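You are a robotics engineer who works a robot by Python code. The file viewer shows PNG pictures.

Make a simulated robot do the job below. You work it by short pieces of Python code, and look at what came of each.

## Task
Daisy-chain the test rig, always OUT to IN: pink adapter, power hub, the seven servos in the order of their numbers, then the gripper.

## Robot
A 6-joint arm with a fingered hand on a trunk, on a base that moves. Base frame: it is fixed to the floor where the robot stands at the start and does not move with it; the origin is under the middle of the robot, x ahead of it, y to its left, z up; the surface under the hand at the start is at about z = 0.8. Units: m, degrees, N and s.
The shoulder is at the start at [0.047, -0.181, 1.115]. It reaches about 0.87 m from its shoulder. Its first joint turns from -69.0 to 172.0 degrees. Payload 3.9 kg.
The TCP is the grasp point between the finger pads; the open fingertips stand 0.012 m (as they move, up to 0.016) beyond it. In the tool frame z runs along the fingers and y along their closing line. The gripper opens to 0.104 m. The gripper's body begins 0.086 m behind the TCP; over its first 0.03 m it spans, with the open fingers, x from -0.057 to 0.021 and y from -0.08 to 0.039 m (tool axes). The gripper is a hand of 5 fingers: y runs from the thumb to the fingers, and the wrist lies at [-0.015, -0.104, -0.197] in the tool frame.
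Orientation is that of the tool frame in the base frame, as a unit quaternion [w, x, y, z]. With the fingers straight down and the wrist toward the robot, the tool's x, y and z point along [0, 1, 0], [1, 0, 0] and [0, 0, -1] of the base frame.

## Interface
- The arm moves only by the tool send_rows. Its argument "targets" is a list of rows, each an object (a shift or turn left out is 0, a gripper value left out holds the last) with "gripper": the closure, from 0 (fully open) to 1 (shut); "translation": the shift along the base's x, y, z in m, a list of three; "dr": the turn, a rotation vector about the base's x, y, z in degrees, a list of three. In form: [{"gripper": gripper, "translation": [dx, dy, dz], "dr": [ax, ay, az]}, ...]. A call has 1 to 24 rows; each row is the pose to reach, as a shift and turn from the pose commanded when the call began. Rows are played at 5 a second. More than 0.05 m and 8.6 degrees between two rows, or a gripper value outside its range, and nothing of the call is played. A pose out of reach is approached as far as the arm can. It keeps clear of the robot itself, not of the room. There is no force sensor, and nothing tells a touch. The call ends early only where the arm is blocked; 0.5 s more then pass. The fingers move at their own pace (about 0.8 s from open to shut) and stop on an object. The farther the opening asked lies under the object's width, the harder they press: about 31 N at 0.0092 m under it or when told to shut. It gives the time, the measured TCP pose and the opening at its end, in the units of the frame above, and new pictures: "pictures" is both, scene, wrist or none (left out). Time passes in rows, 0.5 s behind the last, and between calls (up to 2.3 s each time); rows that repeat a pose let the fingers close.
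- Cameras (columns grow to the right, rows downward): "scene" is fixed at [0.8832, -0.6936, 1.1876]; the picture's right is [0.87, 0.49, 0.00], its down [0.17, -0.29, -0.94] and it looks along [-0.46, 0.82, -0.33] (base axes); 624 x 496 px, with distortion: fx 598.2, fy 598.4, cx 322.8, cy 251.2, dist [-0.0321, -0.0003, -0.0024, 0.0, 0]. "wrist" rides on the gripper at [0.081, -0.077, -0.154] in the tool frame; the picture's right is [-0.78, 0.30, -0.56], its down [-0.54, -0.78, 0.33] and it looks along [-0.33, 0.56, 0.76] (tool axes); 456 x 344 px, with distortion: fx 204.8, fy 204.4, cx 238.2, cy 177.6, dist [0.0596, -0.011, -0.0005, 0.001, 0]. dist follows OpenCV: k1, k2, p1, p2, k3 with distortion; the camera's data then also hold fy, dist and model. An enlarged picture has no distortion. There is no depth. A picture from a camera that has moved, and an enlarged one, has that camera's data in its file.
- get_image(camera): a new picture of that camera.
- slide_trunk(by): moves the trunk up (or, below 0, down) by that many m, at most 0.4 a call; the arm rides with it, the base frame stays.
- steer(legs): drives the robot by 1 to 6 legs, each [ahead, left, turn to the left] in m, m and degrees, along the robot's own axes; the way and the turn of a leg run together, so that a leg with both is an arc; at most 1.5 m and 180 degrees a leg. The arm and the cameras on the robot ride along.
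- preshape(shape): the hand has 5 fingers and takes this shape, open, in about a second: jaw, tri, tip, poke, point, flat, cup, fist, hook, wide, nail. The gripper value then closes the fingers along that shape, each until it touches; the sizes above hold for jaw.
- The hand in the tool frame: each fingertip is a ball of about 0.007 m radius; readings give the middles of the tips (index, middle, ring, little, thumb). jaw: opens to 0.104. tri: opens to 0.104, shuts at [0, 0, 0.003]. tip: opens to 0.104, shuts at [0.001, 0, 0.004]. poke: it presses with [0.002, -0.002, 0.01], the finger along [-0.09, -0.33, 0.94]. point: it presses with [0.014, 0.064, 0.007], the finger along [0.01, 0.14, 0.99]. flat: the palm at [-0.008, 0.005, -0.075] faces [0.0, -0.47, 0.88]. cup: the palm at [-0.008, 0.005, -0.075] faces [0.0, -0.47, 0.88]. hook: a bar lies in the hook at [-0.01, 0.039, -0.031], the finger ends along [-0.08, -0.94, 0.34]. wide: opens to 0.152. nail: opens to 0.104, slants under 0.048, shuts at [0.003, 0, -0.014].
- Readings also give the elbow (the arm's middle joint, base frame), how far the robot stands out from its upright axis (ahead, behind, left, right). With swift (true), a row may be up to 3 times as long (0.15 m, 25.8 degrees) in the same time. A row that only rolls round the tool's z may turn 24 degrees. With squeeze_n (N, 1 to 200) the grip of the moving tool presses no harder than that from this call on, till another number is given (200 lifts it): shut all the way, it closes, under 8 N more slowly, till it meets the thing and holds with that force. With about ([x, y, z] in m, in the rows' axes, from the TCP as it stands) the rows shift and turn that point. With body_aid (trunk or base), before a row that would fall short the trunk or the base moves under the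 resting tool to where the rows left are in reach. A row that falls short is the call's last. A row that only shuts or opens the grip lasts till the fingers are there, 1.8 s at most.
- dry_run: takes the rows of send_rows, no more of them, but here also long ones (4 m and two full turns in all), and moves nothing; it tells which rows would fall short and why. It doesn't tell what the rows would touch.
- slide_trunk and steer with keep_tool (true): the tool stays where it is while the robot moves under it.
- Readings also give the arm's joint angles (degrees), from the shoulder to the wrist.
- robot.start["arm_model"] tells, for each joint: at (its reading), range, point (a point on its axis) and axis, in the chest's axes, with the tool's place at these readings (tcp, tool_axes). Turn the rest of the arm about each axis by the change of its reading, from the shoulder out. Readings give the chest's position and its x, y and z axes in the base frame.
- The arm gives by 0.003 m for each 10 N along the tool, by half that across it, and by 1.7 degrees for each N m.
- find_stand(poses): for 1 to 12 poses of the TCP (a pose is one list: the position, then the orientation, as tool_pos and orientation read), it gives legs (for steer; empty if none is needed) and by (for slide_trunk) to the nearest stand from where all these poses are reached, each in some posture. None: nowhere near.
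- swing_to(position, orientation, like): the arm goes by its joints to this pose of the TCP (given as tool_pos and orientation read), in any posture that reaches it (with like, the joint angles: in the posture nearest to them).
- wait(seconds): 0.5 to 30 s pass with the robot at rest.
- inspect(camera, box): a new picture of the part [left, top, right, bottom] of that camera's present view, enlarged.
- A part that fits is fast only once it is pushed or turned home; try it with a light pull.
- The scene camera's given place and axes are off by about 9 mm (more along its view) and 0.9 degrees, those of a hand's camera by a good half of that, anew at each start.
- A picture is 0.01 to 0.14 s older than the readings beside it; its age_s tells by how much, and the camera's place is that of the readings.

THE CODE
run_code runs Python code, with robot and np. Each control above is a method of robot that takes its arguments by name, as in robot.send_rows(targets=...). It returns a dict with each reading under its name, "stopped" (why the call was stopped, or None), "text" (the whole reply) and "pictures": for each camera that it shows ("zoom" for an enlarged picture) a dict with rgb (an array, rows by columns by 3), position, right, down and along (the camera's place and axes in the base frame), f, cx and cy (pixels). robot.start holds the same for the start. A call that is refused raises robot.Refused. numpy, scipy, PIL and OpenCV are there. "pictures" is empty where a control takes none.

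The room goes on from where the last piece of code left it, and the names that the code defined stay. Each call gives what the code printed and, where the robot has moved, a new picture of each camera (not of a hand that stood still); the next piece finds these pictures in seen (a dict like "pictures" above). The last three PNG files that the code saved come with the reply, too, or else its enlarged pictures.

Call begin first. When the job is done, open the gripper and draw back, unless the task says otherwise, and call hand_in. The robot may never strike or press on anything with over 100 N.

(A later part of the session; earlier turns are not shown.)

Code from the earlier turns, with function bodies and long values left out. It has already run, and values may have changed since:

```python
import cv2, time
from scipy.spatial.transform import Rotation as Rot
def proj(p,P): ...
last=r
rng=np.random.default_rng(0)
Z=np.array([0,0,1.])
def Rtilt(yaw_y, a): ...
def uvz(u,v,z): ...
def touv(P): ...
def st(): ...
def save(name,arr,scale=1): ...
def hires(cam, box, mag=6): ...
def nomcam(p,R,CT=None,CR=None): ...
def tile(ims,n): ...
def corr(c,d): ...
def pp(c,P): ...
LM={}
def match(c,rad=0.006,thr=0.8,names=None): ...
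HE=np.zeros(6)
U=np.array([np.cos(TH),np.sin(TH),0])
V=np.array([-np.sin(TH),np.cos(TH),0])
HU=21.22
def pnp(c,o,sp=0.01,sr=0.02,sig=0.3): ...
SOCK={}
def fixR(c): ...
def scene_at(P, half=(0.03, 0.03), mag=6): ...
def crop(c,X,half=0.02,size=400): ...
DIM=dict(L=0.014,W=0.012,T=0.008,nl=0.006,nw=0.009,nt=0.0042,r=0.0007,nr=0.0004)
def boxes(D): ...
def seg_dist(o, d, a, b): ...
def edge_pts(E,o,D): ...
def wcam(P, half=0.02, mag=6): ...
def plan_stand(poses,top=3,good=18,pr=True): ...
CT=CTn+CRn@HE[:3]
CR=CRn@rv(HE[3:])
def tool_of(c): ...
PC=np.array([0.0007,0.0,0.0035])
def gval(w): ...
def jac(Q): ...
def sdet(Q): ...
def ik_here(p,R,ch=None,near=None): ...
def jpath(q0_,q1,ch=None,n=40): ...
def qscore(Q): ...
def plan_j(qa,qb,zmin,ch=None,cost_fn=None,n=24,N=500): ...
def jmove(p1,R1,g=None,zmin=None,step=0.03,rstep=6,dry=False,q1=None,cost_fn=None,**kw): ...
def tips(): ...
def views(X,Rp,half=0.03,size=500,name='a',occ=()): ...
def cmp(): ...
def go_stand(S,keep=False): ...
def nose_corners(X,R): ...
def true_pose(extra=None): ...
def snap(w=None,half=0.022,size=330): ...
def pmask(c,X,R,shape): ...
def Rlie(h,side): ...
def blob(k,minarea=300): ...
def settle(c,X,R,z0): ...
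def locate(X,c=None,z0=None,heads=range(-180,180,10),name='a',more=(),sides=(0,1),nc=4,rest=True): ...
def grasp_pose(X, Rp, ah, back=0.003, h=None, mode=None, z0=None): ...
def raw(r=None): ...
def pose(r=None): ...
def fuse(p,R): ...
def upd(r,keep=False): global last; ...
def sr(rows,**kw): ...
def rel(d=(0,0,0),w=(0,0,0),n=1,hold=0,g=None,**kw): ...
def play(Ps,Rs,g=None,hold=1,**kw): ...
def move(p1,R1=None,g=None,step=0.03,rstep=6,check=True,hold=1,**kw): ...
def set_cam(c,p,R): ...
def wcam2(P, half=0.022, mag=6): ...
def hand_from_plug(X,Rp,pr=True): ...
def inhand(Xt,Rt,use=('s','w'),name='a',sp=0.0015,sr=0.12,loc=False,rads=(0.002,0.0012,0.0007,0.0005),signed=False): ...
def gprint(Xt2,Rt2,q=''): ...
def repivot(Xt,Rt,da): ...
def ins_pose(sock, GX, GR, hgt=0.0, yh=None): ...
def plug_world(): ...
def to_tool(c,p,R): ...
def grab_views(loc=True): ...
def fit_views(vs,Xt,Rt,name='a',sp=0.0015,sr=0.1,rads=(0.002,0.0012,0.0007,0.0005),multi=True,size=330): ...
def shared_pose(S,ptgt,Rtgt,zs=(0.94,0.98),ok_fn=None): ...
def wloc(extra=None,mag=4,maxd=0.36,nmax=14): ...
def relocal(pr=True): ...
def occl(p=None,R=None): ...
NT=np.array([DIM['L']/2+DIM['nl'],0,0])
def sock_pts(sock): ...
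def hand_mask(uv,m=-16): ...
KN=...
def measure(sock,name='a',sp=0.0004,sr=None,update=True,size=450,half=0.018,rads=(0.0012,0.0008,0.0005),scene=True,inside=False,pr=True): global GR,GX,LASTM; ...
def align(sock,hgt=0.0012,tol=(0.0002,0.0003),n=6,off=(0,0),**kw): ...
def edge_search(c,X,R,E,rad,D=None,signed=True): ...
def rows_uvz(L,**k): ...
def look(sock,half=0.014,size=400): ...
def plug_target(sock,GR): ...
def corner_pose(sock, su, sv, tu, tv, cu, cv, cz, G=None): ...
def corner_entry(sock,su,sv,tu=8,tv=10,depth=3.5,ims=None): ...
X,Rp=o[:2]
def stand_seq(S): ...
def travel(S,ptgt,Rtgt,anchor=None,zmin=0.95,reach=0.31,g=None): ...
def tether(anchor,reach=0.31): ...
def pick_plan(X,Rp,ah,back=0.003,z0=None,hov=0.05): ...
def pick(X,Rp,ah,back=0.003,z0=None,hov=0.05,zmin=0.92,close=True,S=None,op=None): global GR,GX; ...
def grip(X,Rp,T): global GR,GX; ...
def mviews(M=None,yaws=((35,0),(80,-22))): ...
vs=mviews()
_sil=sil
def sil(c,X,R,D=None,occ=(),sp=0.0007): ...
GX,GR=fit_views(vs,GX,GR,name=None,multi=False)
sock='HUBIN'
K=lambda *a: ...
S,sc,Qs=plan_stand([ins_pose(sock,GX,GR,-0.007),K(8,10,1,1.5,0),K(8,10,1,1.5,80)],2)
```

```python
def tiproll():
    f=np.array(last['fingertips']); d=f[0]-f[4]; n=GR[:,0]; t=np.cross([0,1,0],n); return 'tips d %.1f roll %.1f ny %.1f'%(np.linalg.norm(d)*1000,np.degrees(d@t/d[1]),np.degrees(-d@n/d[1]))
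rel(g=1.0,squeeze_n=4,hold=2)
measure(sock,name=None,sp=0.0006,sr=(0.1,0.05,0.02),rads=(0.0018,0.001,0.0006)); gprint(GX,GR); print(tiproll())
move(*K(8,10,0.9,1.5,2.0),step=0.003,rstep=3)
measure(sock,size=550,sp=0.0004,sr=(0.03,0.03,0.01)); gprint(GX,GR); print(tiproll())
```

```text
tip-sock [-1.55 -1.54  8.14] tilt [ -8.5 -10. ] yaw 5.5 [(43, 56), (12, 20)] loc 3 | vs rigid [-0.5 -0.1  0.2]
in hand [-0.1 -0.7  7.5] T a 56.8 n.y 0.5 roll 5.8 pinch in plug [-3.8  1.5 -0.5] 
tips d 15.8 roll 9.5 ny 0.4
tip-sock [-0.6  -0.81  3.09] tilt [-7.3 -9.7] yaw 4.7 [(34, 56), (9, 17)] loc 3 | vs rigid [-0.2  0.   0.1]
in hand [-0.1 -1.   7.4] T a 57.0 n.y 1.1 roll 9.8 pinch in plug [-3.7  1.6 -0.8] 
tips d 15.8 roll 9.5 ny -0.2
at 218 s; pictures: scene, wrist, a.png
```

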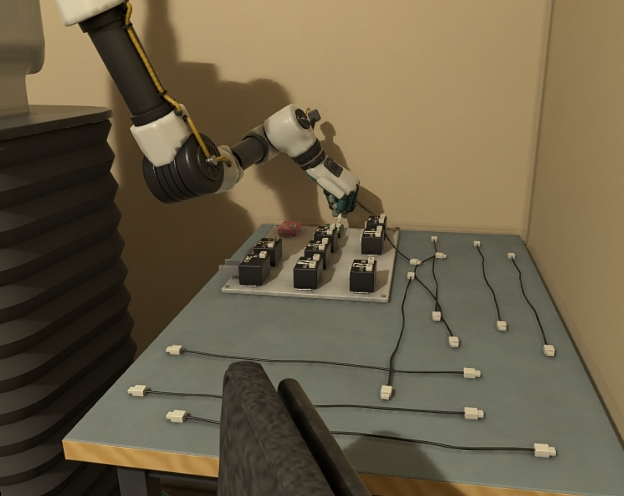

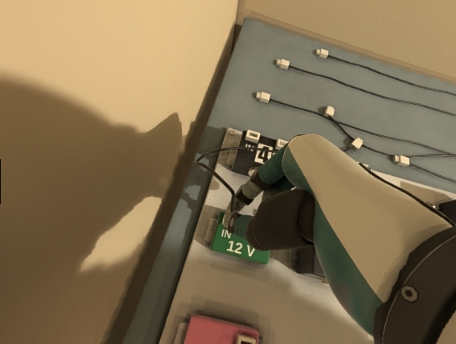

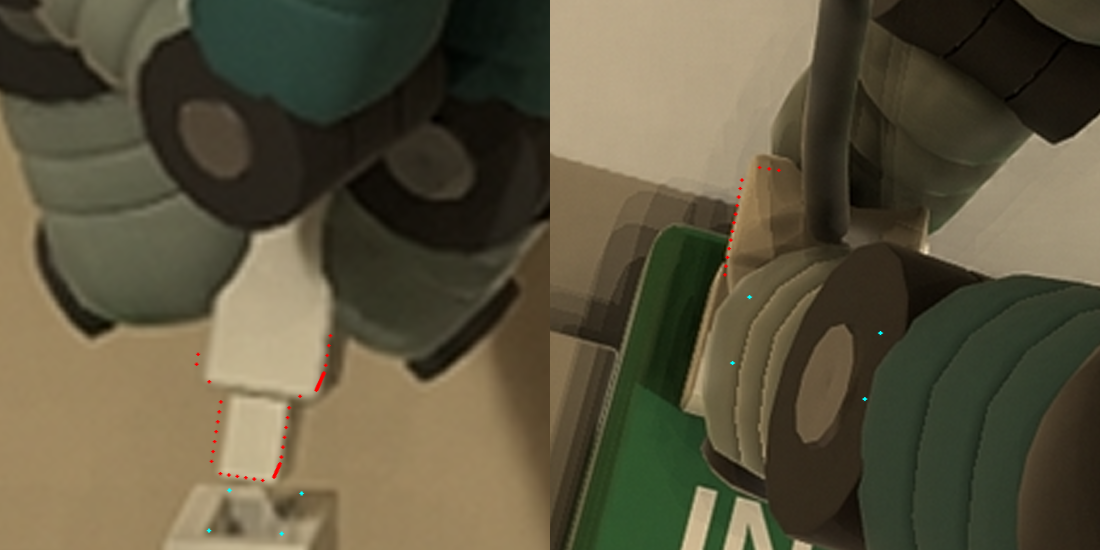

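```python
def all_edges(sp=0.0006):
    out=[]
    for bi,(bc,h,r) in enumerate(boxes(DIM)):
        for ax in range(3):
            a1,a2=[(1,2),(0,2),(0,1)][ax]
            for s1 in (-1,1):
                for s2 in (-1,1):
                    if bi==1 and ax!=0 and s1<0: continue
                    lo=-1+(r+0.0002)/h[ax]; hi=-lo
                    if bi==1 and ax==0: lo=-1+0.0024/h[0]
                    for t in np.linspace(lo,hi,max(3,int((hi-lo)*h[ax]/sp))): out.append((bi,ax,a1,a2,s1,s2,t))
    E=np.array(out); B=boxes(DIM); bi=E[:,0].astype(int); ax,a1,a2=[E[:,k].astype(int) for k in (1,2,3)]; j=np.arange(len(E)); I=np.eye(3)
    bc=np.array([b[0] for b in B])[bi]; h=np.array([b[1] for b in B])[bi]; r=np.array([b[2] for b in B])[bi]
    N1=I[a1]*E[:,4:5]; N2=I[a2]*E[:,5:6]; P=bc+I[ax]*(E[:,6]*h[j,ax])[:,None]+N1*(h[j,a1]-r)[:,None]+N2*(h[j,a2]-r)[:,None]
    return dict(bi=bi,P=P,T=I[ax],N1=N1,N2=N2,r=r,w1=2*h[j,a2],w2=2*h[j,a1])
AE=all_edges()
def edge_geom(o,A):
    # o: (n,3) camera centres in the plug frame
    d=o[:,None]-A['P'][None]; dist=np.linalg.norm(d,axis=2); d/=dist[...,None]
    c1=(d*A['N1']).sum(2); c2=(d*A['N2']).sum(2); N=np.cross(A['T'][None],d); nn=np.linalg.norm(N,axis=2); N/=nn[...,None]; N*=np.sign((N*(A['N1']+A['N2'])).sum(2))[...,None]
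    silh=(c1>0)!=(c2>0); inner=(c1>0)&(c2>0)
    P=A['P']+np.where(inner[...,None],(A['N1']+A['N2'])*0.707,N)*A['r'][:,None]
    return P,N,silh,inner,np.minimum(c1*A['w1'],c2*A['w2'])/nn,nn,dist
def prep(c,X,R,occ):
    o=R.T@(c['position']-X); P,N,silh,inner,wd,nn,dist=[x[0] for x in edge_geom(o[None],AE)]; d=(P-o)/np.linalg.norm(P-o,axis=1)[:,None]; ok=np.ones(len(P),bool); B=boxes(DIM)
    for bi in (0,1):
        bc,h,r=B[1-bi]; m=AE['bi']==bi
        with np.errstate(divide='ignore',invalid='ignore'): t1=(bc-h-0.0002-o)/d; t2=(bc+h+0.0002-o)/d
        tn=np.minimum(t1,t2).max(1); hit=tn<np.maximum(t1,t2).min(1); ok&=~(m&hit&(tn<dist+0.0005))
    dd,t=seg_dist(o,d,np.array([-DIM['L']/2,0,0]),np.array([-DIM['L']/2-0.015,0,0])); ok&=~((dd<0.0024)&(t<dist+0.002))
    for k,(a,b,rad) in enumerate(occ):
        a=R.T@(a-X); b=R.T@(b-X); dd,t=seg_dist(o,d,a,b); ok&=~((dd<rad+0.0004)&(t<dist))
        t=np.clip((P-a)@(b-a)/((b-a)@(b-a)),0,1); ok&=np.linalg.norm(P-a-t[:,None]*(b-a),axis=1)>rad-0.0004
    dn=-d; ok&=np.maximum((dn*AE['N1']).sum(1),(dn*AE['N2']).sum(1))>-0.25
    if 'gg' not in c:
        c['gg']={}
    return {k:v[ok] for k,v in AE.items()}
def grads(c,sg):
    if sg not in c['gg']:
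        im=cv2.GaussianBlur(c['rgb'].astype(np.float32),(0,0),sg); r,g,b=im[...,0],im[...,1],im[...,2]; Y=(r+g+b)/3
        F=np.stack([Y,2.2*(r-g),1.2*(g-b)],-1); den=(cv2.GaussianBlur(Y,(0,0),3)+25)[...,None]/(sg+0.5)
        c['gg'][sg]=(cv2.Sobel(F,cv2.CV_32F,1,0,ksize=1)/2/den,cv2.Sobel(F,cv2.CV_32F,0,1,ksize=1)/2/den)
    return c['gg'][sg]
def score(c,A,Xs,Rs,sg,tau=0.07):
    o=np.einsum('nji,nj->ni',Rs,c['position']-Xs); P,N,silh,inner,wd,nn,dist=edge_geom(o,A)
    M=np.stack([c['right'],c['down'],c['along']]) @ Rs; Pc=(P-o[:,None])@M.transpose(0,2,1); Tc=A['T'][None]@M.transpose(0,2,1)
    x=Pc[...,0]/Pc[...,2]; y=Pc[...,1]/Pc[...,2]; tx=Tc[...,0]-x*Tc[...,2]; ty=Tc[...,1]-y*Tc[...,2]; tn=np.hypot(tx,ty)+1e-9
    mx=(c['f']*x+c['cx']).astype(np.float32); my=(c['f']*y+c['cy']).astype(np.float32); gx,gy=grads(c,sg)
    g=np.linalg.norm(cv2.remap(gx,mx,my,cv2.INTER_LINEAR)*(ty/tn)[...,None]-cv2.remap(gy,mx,my,cv2.INTER_LINEAR)*(tx/tn)[...,None],axis=2)
    w=(silh+0.7*inner*np.clip((wd*c['f']/dist-1.0)/(2*sg+0.5),0,1))*nn
    return (w*(g/(g+tau)-0.25)).sum(1),w.sum(1)
def gfit(cs,X,R,sp=0.0008,sr=0.05,occ=(),wts=None,N=260,lam=0.7):
    sg=np.r_[np.ones(3)*sp,np.ones(3)*sr]; mu=np.zeros(6); C=np.diag(sg**2)*1.3; wts=wts or [1]*len(cs); Xb,Rb=X,R
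    for it,bl in enumerate((2.0,2.0,1.6,1.6,1.2,1.2,1.0,1.0,0.9,0.9,0.9,0.9)):
        if it in (0,4,8): As=[prep(c,Xb,Rb,occ) for c in cs]
        n=N*3 if it<2 else N; D=rng.multivariate_normal(mu,C,n); D[0]=mu
        Xs=X+D[:,:3]@R.T; Rs=R@Rot.from_rotvec(D[:,3:]).as_matrix()
        sc=[score(c,A,Xs,Rs,bl) if len(A['P']) else (np.zeros(n),np.ones(n)) for c,A in zip(cs,As)]; s=sum(w*x[0] for w,x in zip(wts,sc))-lam*0.5*((D/sg)**2).sum(1)
        o=np.argsort(-s)[:26]; w=np.linspace(1,0.2,26); w/=w.sum(); d=D[o]-mu; mu=w@D[o]; C=0.25*C+0.75*((d*w[:,None]).T@d if it<8 else np.cov(D[o].T))+np.diag((sg*0.01)**2)
        b=o[0]; Xb,Rb=Xs[b],Rs[b]
    return Xb,Rb,[(round(float(x[0][b]/max(x[1][b],1)+0.25),2),int(x[1][b])) for x in sc]
def draw(c,X,R,half=0.02,size=400,occ=(),extra=None,ctr=None):
    k=crop(c,X if ctr is None else ctr,half,size); im=k['rgb']; im=np.clip(im.astype(np.float32)*min(1.8,215/np.percentile(im,98)),0,255).astype(np.uint8); A=prep(k,X,R,occ)
    if len(A['P']):
        P,N,silh,inner,wd,nn,dist=[x[0] for x in edge_geom((R.T@(k['position']-X))[None],A)]
        for (x,y),a,b in zip(pp(k,X+P@R.T),silh,inner):
            if a or b: cv2.circle(im,(int(x*16),int(y*16)),15,(255,0,0) if a else (0,80,255),-1,cv2.LINE_AA,4)
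    if extra is not None:
        for x,y in pp(k,extra): cv2.circle(im,(int(x*16),int(y*16)),24,(0,255,255),-1,cv2.LINE_AA,4)
    return im
def occl(p=None,R=None):
    if p is None: p,R=pose()
    f=np.array(last['fingertips']); a,b=f[0],f[4]
    return [(p+R@a,p+R@(a+0.03*np.array([0.05,0.45,-0.89])),0.0068),(p+R@b,p+R@(b+0.03*np.array([0,-0.6,-0.8])),0.008)]+[(p+R@np.array(x),p+R@np.array(y),0.008) for x,y in KN]
def measure(sock,name='a',sp=0.0006,sr=None,update=True,size=450,half=0.018,scene=True,inside=False,pr=True):
    global GX,GR,LASTM,LASTV
    w0=relocal(False); p,R=pose(); X0,R0=p+R@GX,R@GR; T=abs(GR[1,2])>abs(GR[1,1])
    sr=np.array((0.07,0.05,0.025) if T else (0.06,0.06,0.04)) if sr is None else np.array(sr)
    w=set_cam(wcam([X0],0.02),p,R); s=scene_at([X0,SOCK[sock]],(0.02,0.02)); oc=occl(p,R)
    if inside: oc=oc+[(SOCK[sock]-0.005*Z-0.007*V,SOCK[sock]-0.005*Z+0.003*V,0.005)]
    X,Rp,q=gfit([s,w] if scene else [w],X0,R0,sp,sr,oc); LASTV=(s,w,oc)
    e=touv(X+Rp@NT-SOCK[sock]); n=touv(Rp[:,0]); wd=touv(Rp[:,1]); wd*=np.sign(wd[1])
    if pr: print('tip-sock',(e*1000).round(2),'tilt',np.degrees(n[:2]).round(1),'yaw',round(np.degrees(-wd[0]),1),q,'loc',w0['n'],'| vs rigid',(touv(X+Rp@NT-X0-R0@NT)*1000).round(1),tiproll())
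    if update: GX,GR=R.T@(X-p),R.T@Rp
    LASTM=tile([draw(s,X,Rp,half,size,occ=oc,extra=sock_pts(sock),ctr=X+0.005*Rp[:,0]),draw(w,X,Rp,half,size,occ=oc,extra=sock_pts(sock))],2)
    if name: save(name,LASTM)
    return e,X,Rp
t=time.time()
for k in range(2): measure(sock,size=550,update=False)
print(time.time()-t)
measure(sock,size=550); gprint(GX,GR)
```

```text
tip-sock [ 0.17 -0.34  3.  ] tilt [-6.3 -8.6] yaw -1.0 [(0.63, 59), (0.62, 28)] loc 3 | vs rigid [ 0.8  0.5 -0.1] tips d 15.8 roll 9.5 ny -0.2
tip-sock [ 0.2  -0.39  3.01] tilt [-6.2 -8.7] yaw -1.0 [(0.63, 59), (0.62, 28)] loc 3 | vs rigid [ 0.8  0.4 -0.1] tips d 15.8 roll 9.5 ny -0.2
19.96439790725708
tip-sock [ 0.22 -0.96  3.05] tilt [ -6.5 -10.2] yaw -0.0 [(0.64, 57), (0.63, 27)] loc 3 | vs rigid [ 0.8 -0.2 -0. ] tips d 15.8 roll 9.5 ny -0.2
in hand [-0.1 -0.4  7.3] T a 56.7 n.y 2.0 roll 5.0 pinch in plug [-3.6  1.5 -0.4]
at 218 s; pictures: a.png
```

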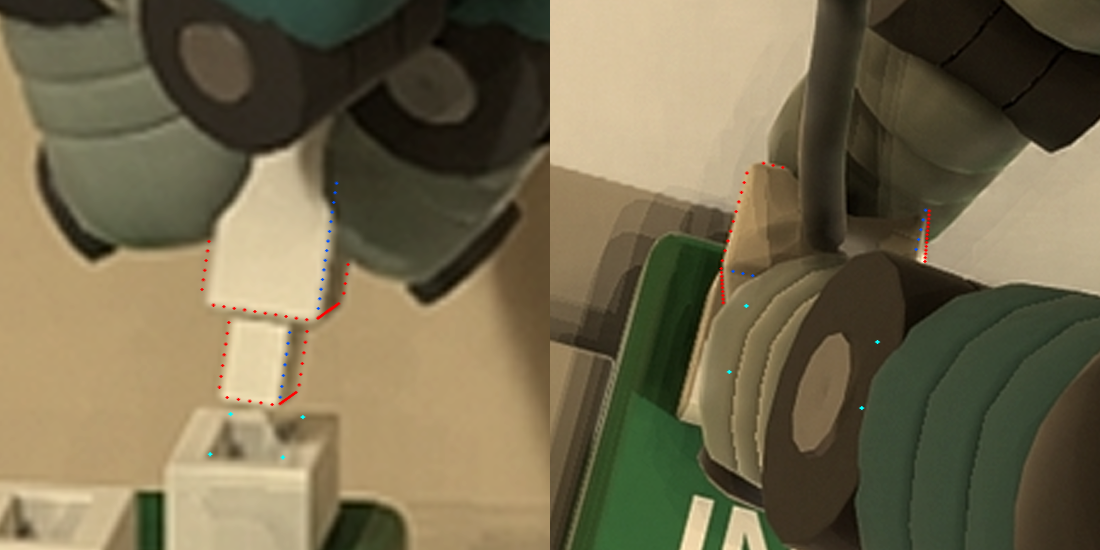

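```python
def pl(L,**kw): return play([a for a,b in L],[b for a,b in L],**kw)
ims=[]
pl([K(8,10,0.9,1.5,0.8)],hold=1); ims.append(look(sock)); relocal()
pl([K(8,10,0.9,1.5,0),K(8,10,0.8,1.4,-0.8),K(8,10,0.5,1.0,-1.3)],hold=1); ims.append(look(sock))
pl([K(8,10,0.0,0.5,-1.6),K(8,10,-0.4,-0.2,-2),K(8,10,-0.5,-0.7,-2.4)],hold=1); ims.append(look(sock))
measure(sock,name='b',update=False,sp=0.0008,sr=(0.1,0.08,0.06),inside=True)
save('a',np.hstack(ims))
```

```text
reloc [ 1.  -0.1  0.4] 3 0.2
reloc failed 0
tip-sock [-0.32  1.07 -0.49] tilt [-10.7 -10.6] yaw -0.3 [(0.63, 58), (0.66, 25)] loc 0 | vs rigid [-1.1 -0.1  0.3] tips d 16.6 roll 4.4 ny -3.7
at 220 s; pictures: scene, wrist, b.png, a.png
```

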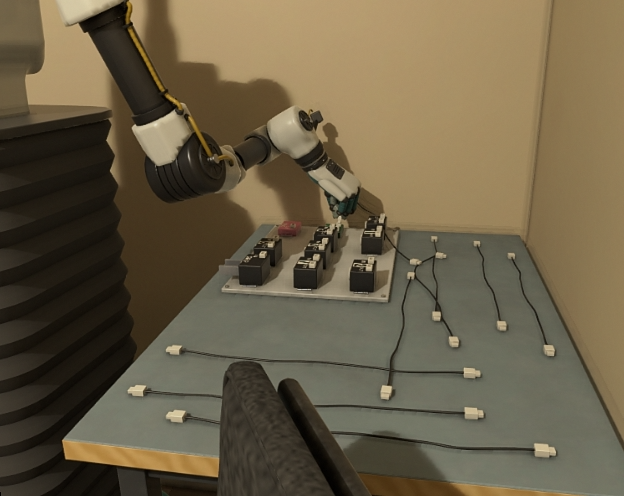

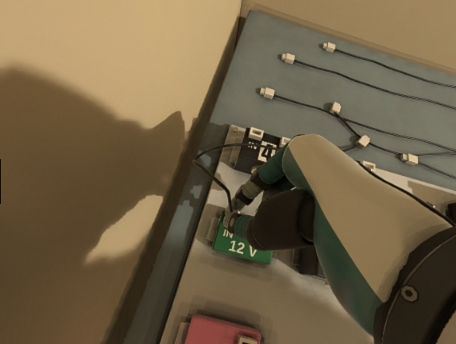

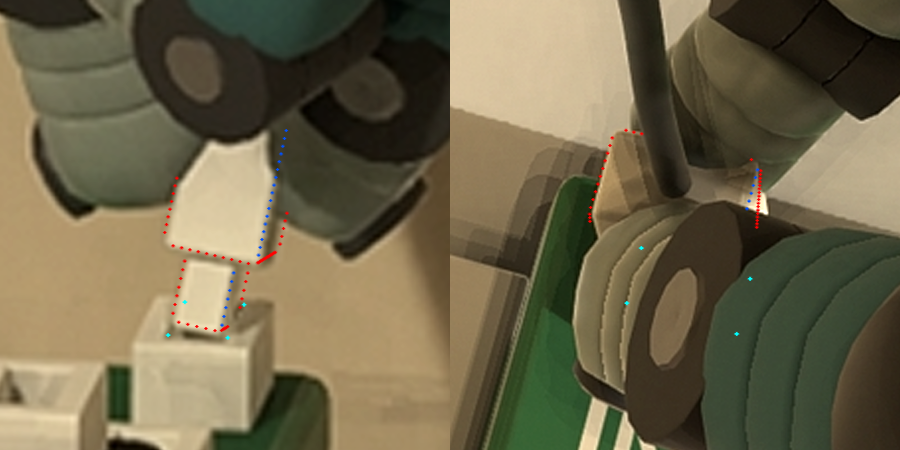

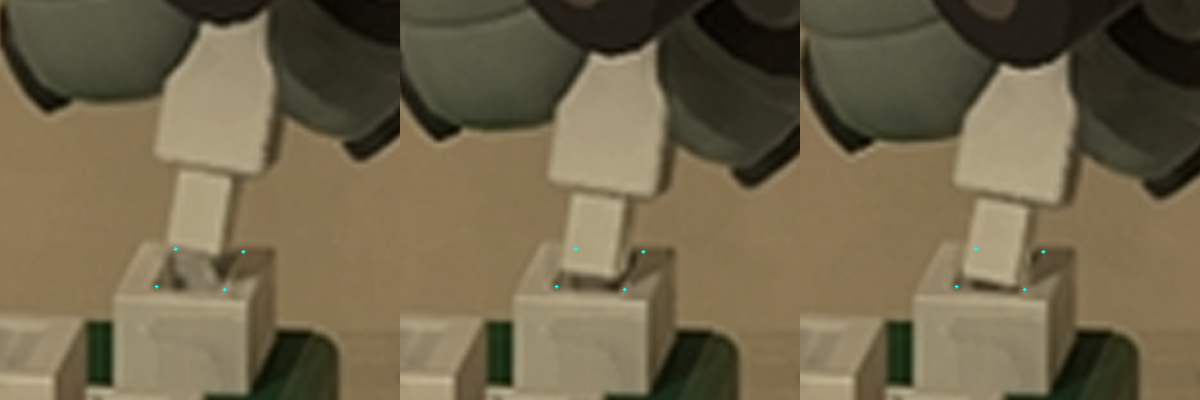

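```python
ims=[]
pl([K(6,8,-0.1,-0.6,-2.7),K(4,6,0,-0.5,-3.0)],hold=1); ims.append(look(sock))
pl([K(2,3,0,-0.3,-3.3),K(0,0,0,0,-3.6)],hold=1); ims.append(look(sock)); print(tiproll())
w=wloc(); o=match(w,0.004,0.3); print(w['n'],{k:(v[0]-pp(w,LM[k]['X'])[0]).round(1).tolist()+[round(float(v[1]),2)] for k,v in o.items()})
p,R=pose(); ww=wcam([p],0.022); ims.append(draw(set_cam(ww,p,R),*plug_world(),0.018,400,occ=occl()))
save('a',np.hstack(ims))
```

```text
tips d 16.7 roll 6.8 ny -2.9
4 {'HUB_a': [0.0, -0.4, 0.98], 'HUB_b': [-0.2, 0.2, 0.89], 'HUB_IN': [0.0, 0.1, 0.9], '4_L': [-0.1, 0.0, 0.89], '4_IN': [0.1, 0.0, 0.59], '4_OUT': [-0.3, -0.1, 0.33]}
at 222 s; pictures: scene, wrist, a.png
```

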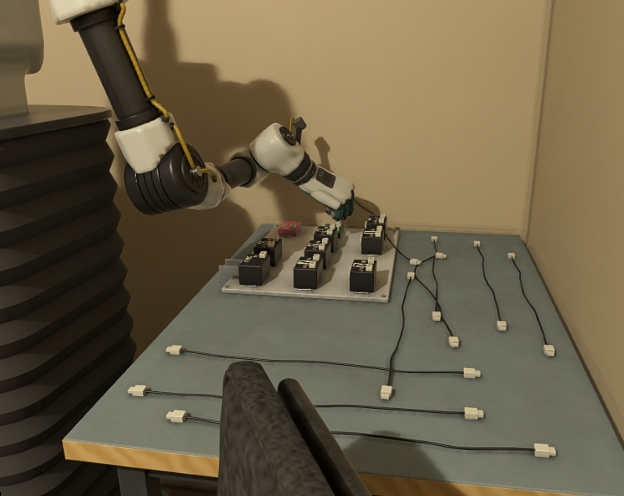

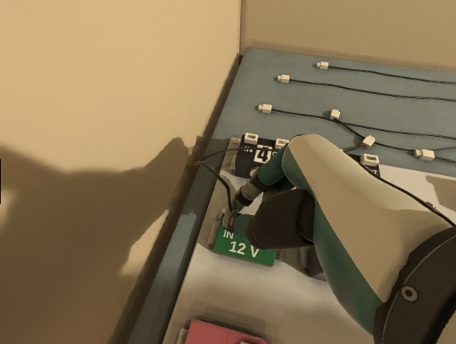

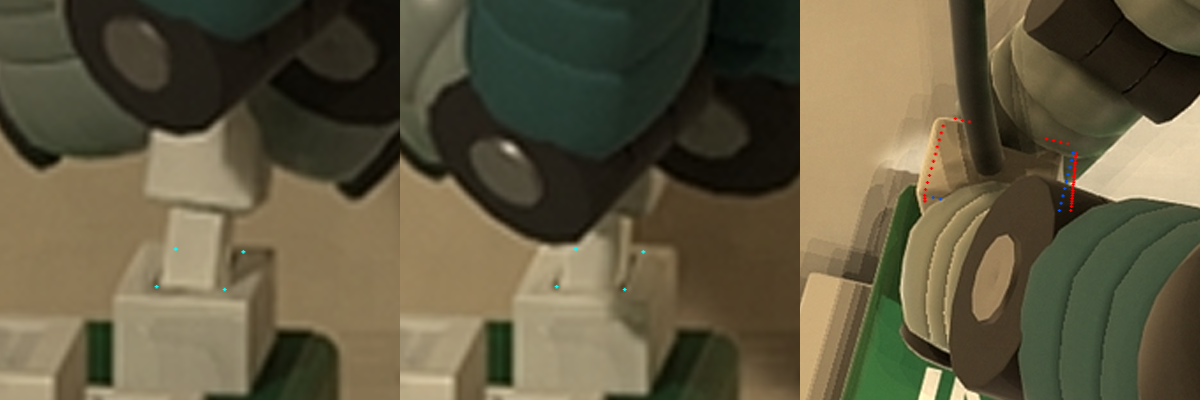

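```python
def look(sock,half=0.011,size=330):
    s=scene_at([SOCK[sock]+0.004*Z],(0.02,0.02)); k=crop(s,SOCK[sock]+0.004*Z,half,size); im=np.clip(k['rgb'].astype(float)*200/np.percentile(k['rgb'],98),0,255).astype(np.uint8)
    for x,y in pp(k,sock_pts(sock)): cv2.circle(im,(int(x*16),int(y*16)),14,(0,255,255),-1,cv2.LINE_AA,4)
    return im
ims=[]
relocal(); X,Rp=plug_world(); print('rigid tip',touv(X+Rp@NT-SOCK[sock])*1000)
pl([K(1,4,0,0,-2.8),K(2,8,0,-0.5,-2.0)],hold=1); ims.append(look(sock))
pl([K(2,8,0,-1.3,-1.8),K(2,8,0,-2.2,-1.8)],hold=1); ims.append(look(sock))
pl([K(2,7,0,-2.0,-2.8),K(1,6,0,-1.8,-3.8)],hold=1); ims.append(look(sock))
measure(sock,name='b',update=False,sp=0.001,sr=(0.1,0.08,0.1),inside=True)
save('a',np.hstack(ims))
```

```text
reloc [ 0.9 -0.6  0.5] 4 0.22
rigid tip [ 0.7997  0.0345 -1.5202]
reloc failed 0
tip-sock [-0.19 -0.88 -1.87] tilt [ -0.1 -14.1] yaw -0.2 [(0.6, 45), (0.52, 36)] loc 0 | vs rigid [ 0.5 -1.9  0.7] tips d 16.7 roll 6.8 ny -2.9
at 225 s; pictures: scene, wrist, b.png, a.png
```

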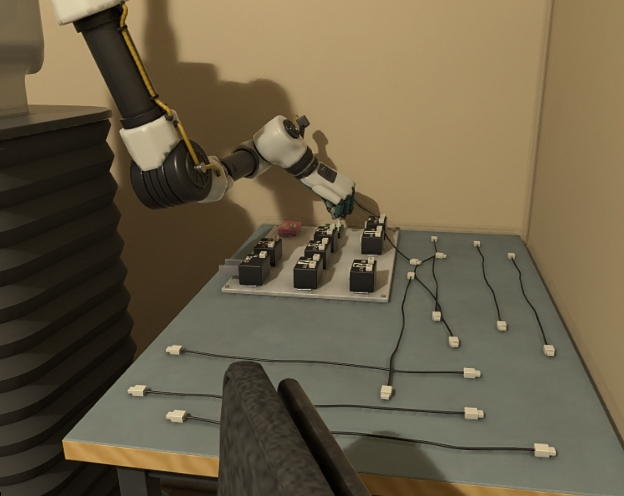

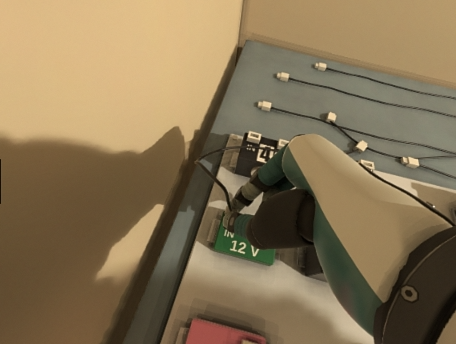

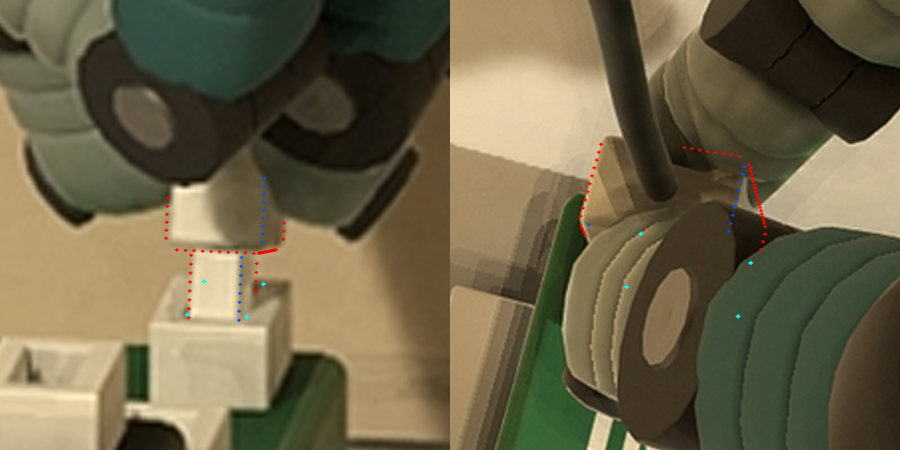

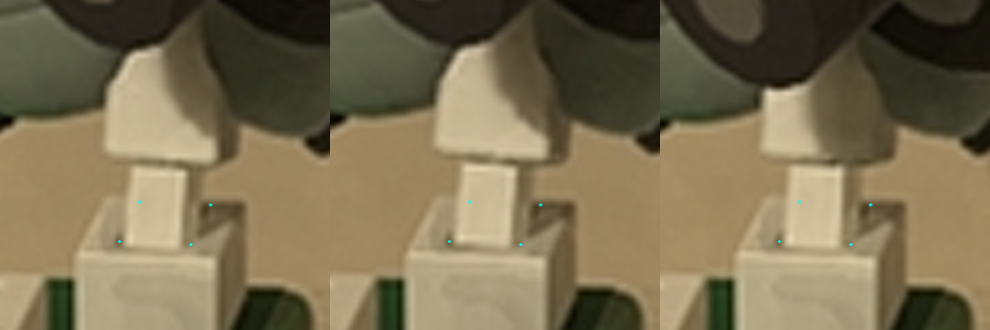

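```python
def wloc(extra=None,mag=4,maxd=0.36,nmax=14):
    X=np.array([l['X'] for l in LM.values()]); p,R=pose(); c0=nomcam(p,R,CT,CR); uv=proj(c0,X); d=X-c0['position']
    ok=(d@c0['along']>0.06)&(uv[:,0]>10)&(uv[:,0]<446)&(uv[:,1]>10)&(uv[:,1]<336)&~hand_mask(uv)&(np.linalg.norm(d,axis=1)<maxd)&(-d[:,2]/np.linalg.norm(d,axis=1)>0.25)
    i=np.where(ok)[0]; i=i[np.argsort(np.linalg.norm(uv[i]-[230,215],axis=1))][:nmax]
    P=np.vstack([X[i],np.array(extra if extra is not None else p).reshape(-1,3)]); uv=proj(c0,P)
    c=corr(fixR(hires('wrist',[uv[:,0].min()-18,uv[:,1].min()-18,uv[:,0].max()+18,uv[:,1].max()+18],mag)),HE); fuse(*tool_of(c)); c=set_cam(c,*pose())
    o=match(c,0.004,0.6); c['n']=0; c['e']=9
    if sum(v[1]>0.88 for v in o.values())>=4: o={k:v for k,v in o.items() if v[1]>0.88}
    while len(o)>=2:
        dd,e=pnp(c,o,0.0007,0.0013,0.2)
        if e.max()>0.8: o.pop(list(o)[(e*np.array([1.2-v[1] for v in o.values()])).argmax()]); continue
        c=corr(c,dd); c['n']=len(o); c['e']=float(np.sqrt(np.mean(e**2))); break
    return c
rel([0,0,0.006],n=2); move(*K(6,15,0.3,1.8,2.0),step=0.003,rstep=3)
measure(sock,name='b',sp=0.0008,sr=(0.06,0.05,0.08)); gprint(GX,GR)
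```

```text
tip-sock [ 0.06 -3.66  2.38] tilt [ -4.9 -22. ] yaw 1.0 [(0.59, 78), (0.52, 33)] loc 5 | vs rigid [-0.1 -1.9  0.1] tips d 16.6 roll 9.0 ny -2.4
in hand [-0.5 -0.6  7.7] T a 49.2 n.y 3.4 roll 4.1 pinch in plug [-3.9  1.9 -0.7]
at 227 s; pictures: scene, wrist, b.png
```

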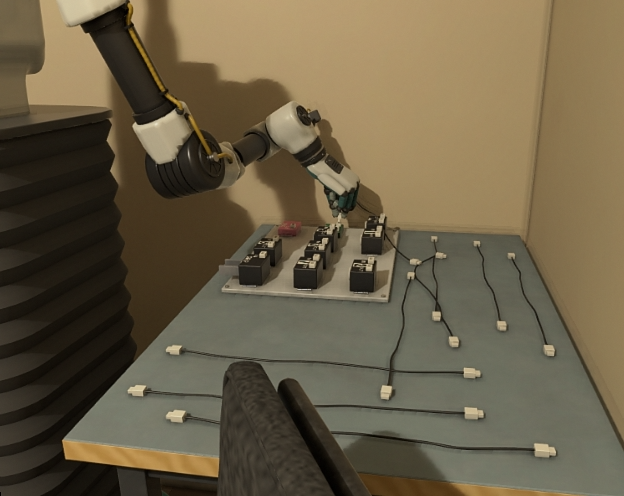

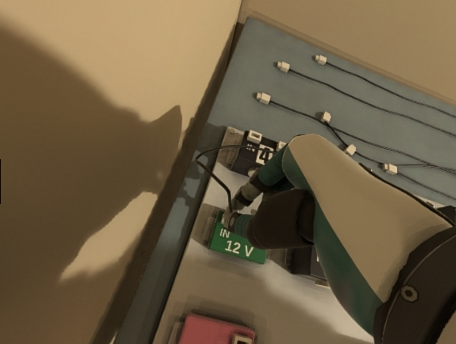

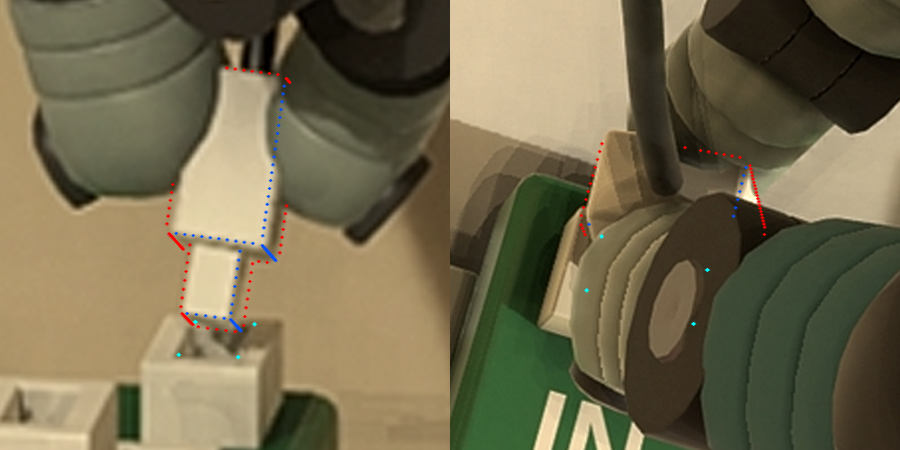

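```python
move(*K(6,15,0.3,1.8,1.2),step=0.003,rstep=3); measure(sock,name=None,sp=0.0003,sr=(0.03,0.03,0.01))
ims=[]
pl([K(6,15,0.3,1.8,0.3),K(6,15,0.3,1.8,-0.6),K(6,15,0.1,1.6,-1.3)],hold=1); ims.append(look(sock)); relocal(); X,Rp=plug_world(); print('rigid tip',touv(X+Rp@NT-SOCK[sock])*1000)
pl([K(6,15,0,0.8,-1.4),K(6,15,-0.1,0,-1.5),K(6,14,-0.1,-0.8,-1.6)],hold=1); ims.append(look(sock)); relocal(); X,Rp=plug_world(); print('rigid tip',touv(X+Rp@NT-SOCK[sock])*1000)
pl([K(5,13,-0.1,-0.8,-2.3),K(4,11,-0.1,-0.8,-3.0),K(3,9,0,-0.7,-3.6)],hold=1); ims.append(look(sock)); relocal(); X,Rp=plug_world(); print('rigid tip',touv(X+Rp@NT-SOCK[sock])*1000)
save('a',np.hstack(ims))
```

```text
tip-sock [-0.7  -1.75  2.63] tilt [ -6.2 -15.1] yaw 1.1 [(0.58, 56), (0.53, 33)] loc 5 | vs rigid [-0.1 -0.1  0.5] tips d 16.6 roll 9.0 ny -2.6
reloc [ 0.8  0.3 -0. ] 5 0.21
rigid tip [ 0.3225 -0.8628  0.0697]
reloc [ 0.3 -0.8  0.1] 5 0.37
rigid tip [ 0.0119  0.1154 -0.4915]
reloc [0.6 0.6 0.5] 4 0.46
rigid tip [ 0.2114  1.0803 -1.7679]
at 231 s; pictures: scene, wrist, a.png
```

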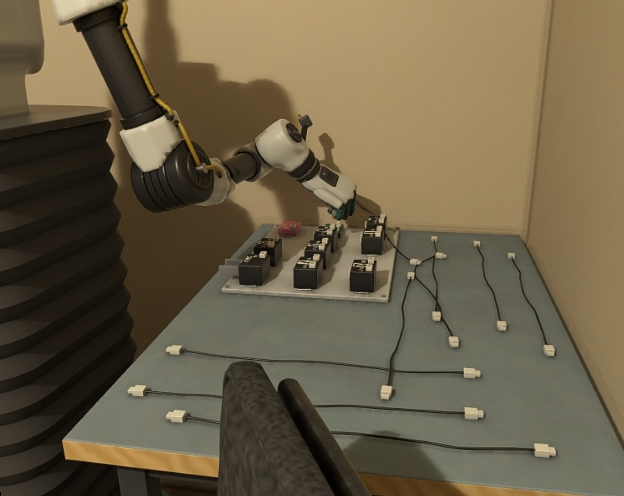

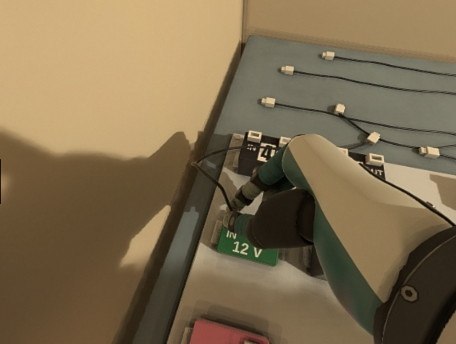

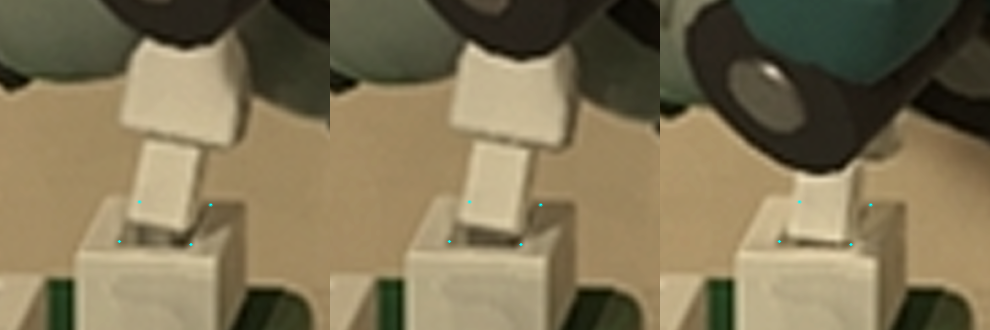

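```python
def rig():
    relocal(False); X,Rp=plug_world(); print('rigid tip',(touv(X+Rp@NT-SOCK[sock])*1000).round(1),tiproll())
def wlook(size=330):
    p,R=pose(); return draw(set_cam(wcam([p+R@GX],0.022),p,R),*plug_world(),0.016,size,occ=occl())
ims=[]; ws=[]
rel(g=1.0,squeeze_n=6,hold=1)
pl([K(2,7,0,-0.4,-3.8),K(1,6,0,-0.1,-4.2)],hold=1); ims.append(look(sock)); rig(); ws.append(wlook())
pl([K(0,5,0,0.5,-4.5),K(0,4,0,1.0,-4.8)],hold=1); ims.append(look(sock)); rig(); ws.append(wlook())
save('a',np.vstack([np.hstack(ims),np.hstack(ws)]))
```

```text
rigid tip [ 0.3  0.5 -2.2] tips d 15.9 roll 7.6 ny -4.2
rigid tip [ 0.5  0.6 -3.4] tips d 15.9 roll 7.6 ny -4.2
at 234 s; pictures: scene, wrist, a.png
```

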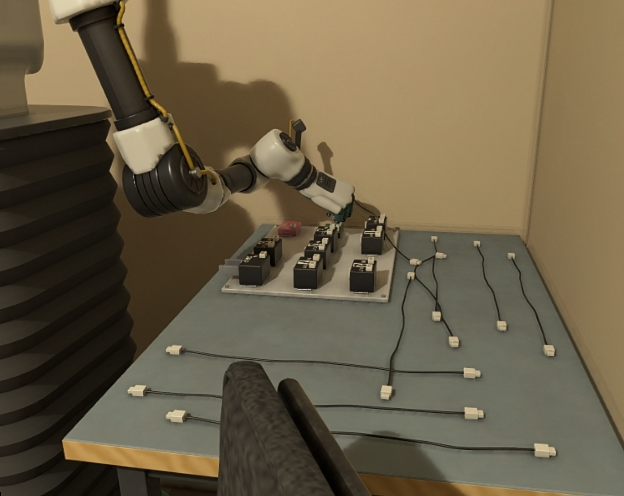

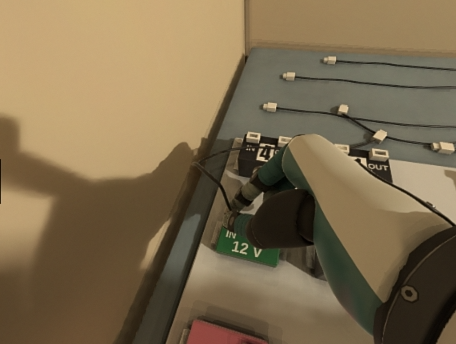

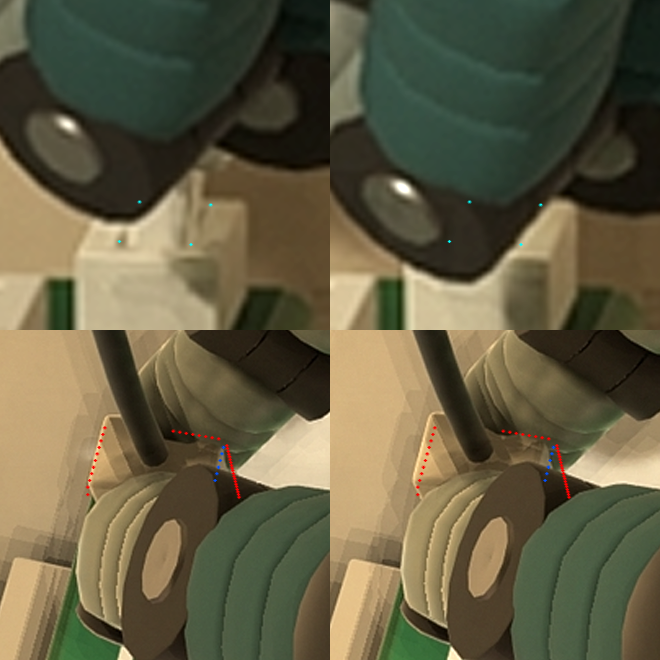

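```python
ims=[]; ws=[]
rel([0,0,0.0007],g=1.0,squeeze_n=2.5,hold=1)
rel(w=-U*14,n=5,hold=1,about=pose()[1]@PC); ims.append(look(sock,0.014,420)); ws.append(wlook(420)); relocal(); print(touv(pose()[0]+pose()[1]@PC-SOCK[sock])*1000)
rel(w=-U*14,n=5,hold=1,about=pose()[1]@PC); ims.append(look(sock,0.014,420)); ws.append(wlook(420)); relocal(); print(touv(pose()[0]+pose()[1]@PC-SOCK[sock])*1000)
save('a',np.vstack([np.hstack(ims),np.hstack(ws)]))
```

```text
reloc [ 0.4 -1.1 -0.2] 5 0.15
[ 0.9854 -0.4021 13.1832]
reloc [ 0.7 -0.1 -0.5] 4 0.06
[ 1.4779  0.0702 12.7865]
at 237 s; pictures: scene, wrist, a.png
```

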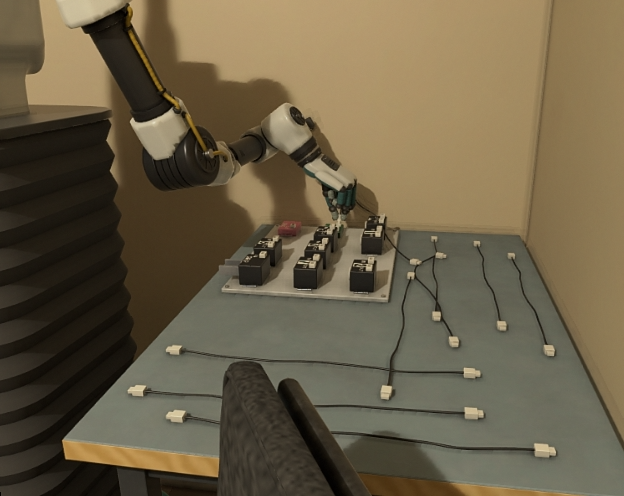

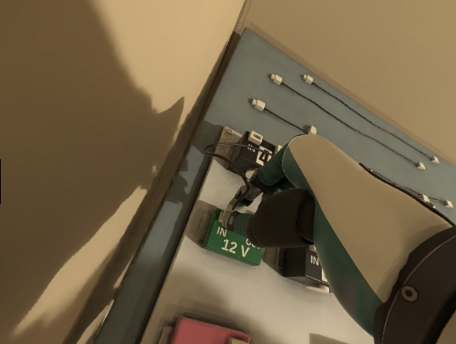

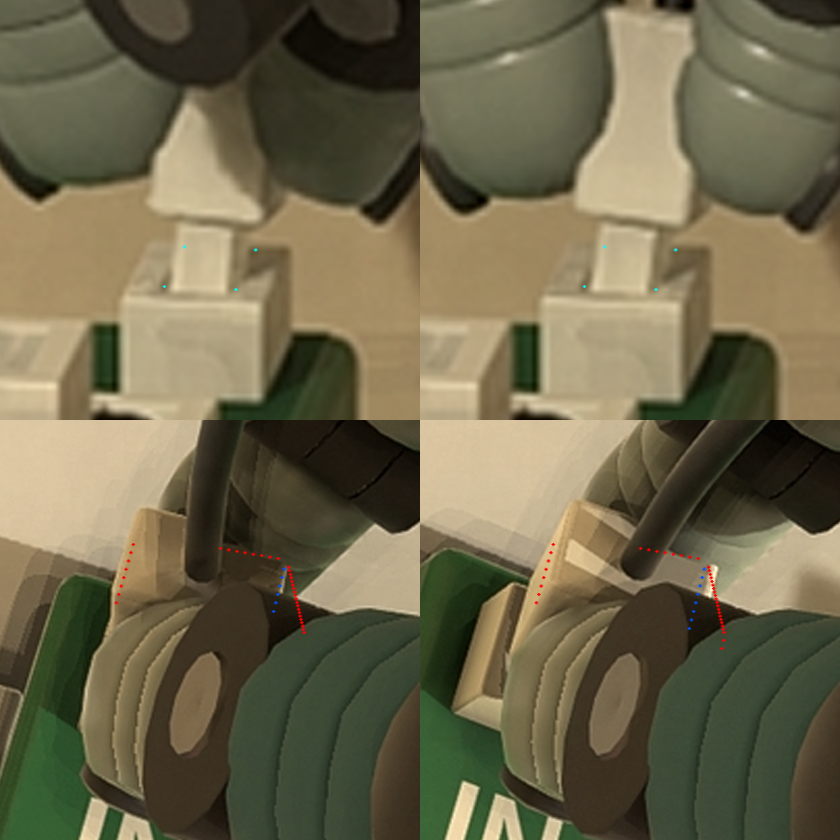

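```python
rel(g=1.0,squeeze_n=5,hold=2); rel([0,0,0.008],n=3,hold=1)
GX,GR=repivot(GX,GR,20); GX=GX-0.001*GR[:,0]
measure(sock,name='a',sp=0.001,sr=(0.07,0.06,0.15)); gprint(GX,GR)
move(*K(0,25,0,0,4),step=0.003,rstep=4)
measure(sock,name='b',sp=0.0005,sr=(0.04,0.04,0.08)); gprint(GX,GR)
```

```text
tip-sock [ 0.23 -2.87  2.66] tilt [ 1.2 -9.4] yaw 0.1 [(0.58, 68), (0.42, 41)] loc 4 | vs rigid [-0.1  0.1  0.1] tips d 16.7 roll 5.8 ny -7.6
in hand [ 0.9 -0.8  6.2] T a 71.5 n.y 2.6 roll 5.0 pinch in plug [-2.4  1.1 -0.8] 
reloc failed 0
tip-sock [ 0.48 -1.07  5.19] tilt [ -0.2 -31.1] yaw 0.8 [(0.61, 86), (0.09, 28)] loc 0 | vs rigid [ 0.1 -2.  -0.2] tips d 16.7 roll 5.6 ny -7.3
in hand [ 0.6 -0.6  7.2] T a 63.8 n.y 3.0 roll 5.3 pinch in plug [-3.4  1.6 -0.7]
at 242 s; pictures: scene, wrist, a.png, b.png
```

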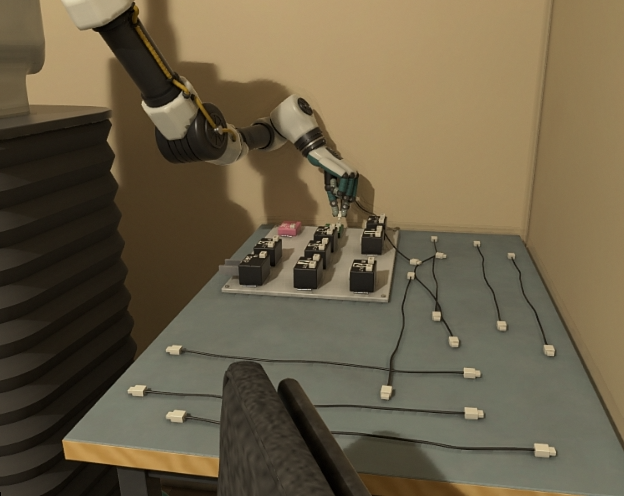

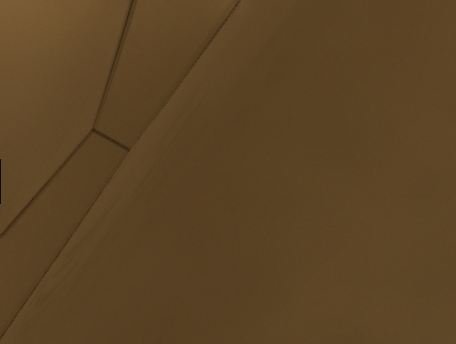

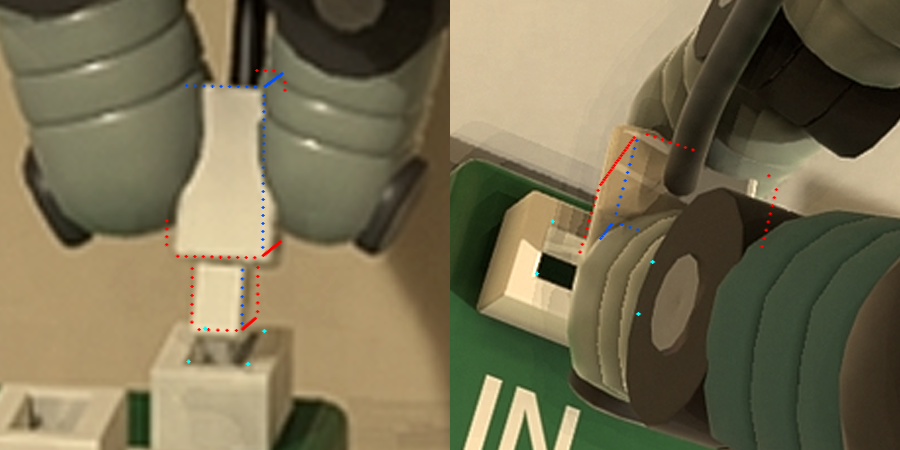

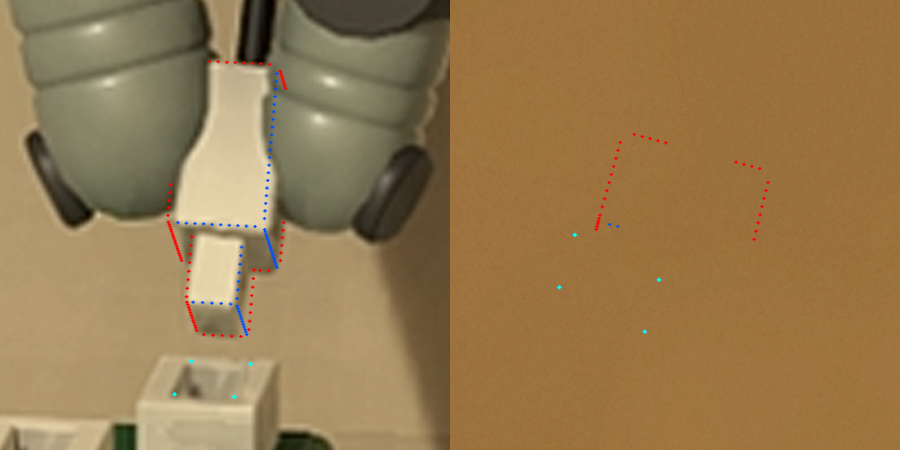

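```python
p,R=pose(); print('cam',touv(p+R@CT))
move(*K(0,10,0,0,4),step=0.003,rstep=4); p,R=pose(); print('cam',touv(p+R@CT))
_play=play
def play(Ps,Rs,g=None,hold=1,**kw):
    C=np.array([touv(p+R@CT) for p,R in zip(Ps,Rs)]); c0=touv(pose()[0]+pose()[1]@CT)
    if C[:,1].max()>max(0.315,c0[1]+0.002) or C[:,0].max()>0.775 or C[:,2].min()<0.822: raise RuntimeError('camera too near wall/table %s %s'%(C.max(0),C.min(0)))
    return _play(Ps,Rs,g,hold,**kw)
measure(sock,name='b',sp=0.0007,sr=(0.03,0.03,0.015)); gprint(GX,GR)
```

```text
cam [0.3336 0.3697 0.9995]
cam [0.3317 0.2991 1.0293]
tip-sock [0.52 0.94 5.91] tilt [-1.1 -9.2] yaw 0.7 [(0.56, 64), (0.56, 37)] loc 7 | vs rigid [0.1 0.8 0.7] tips d 16.7 roll 6.1 ny -6.8
in hand [ 1.4 -0.3  6.8] T a 64.4 n.y 1.7 roll 6.0 pinch in plug [-2.6  2.1 -0.2]
at 246 s; pictures: scene, wrist, b.png
```

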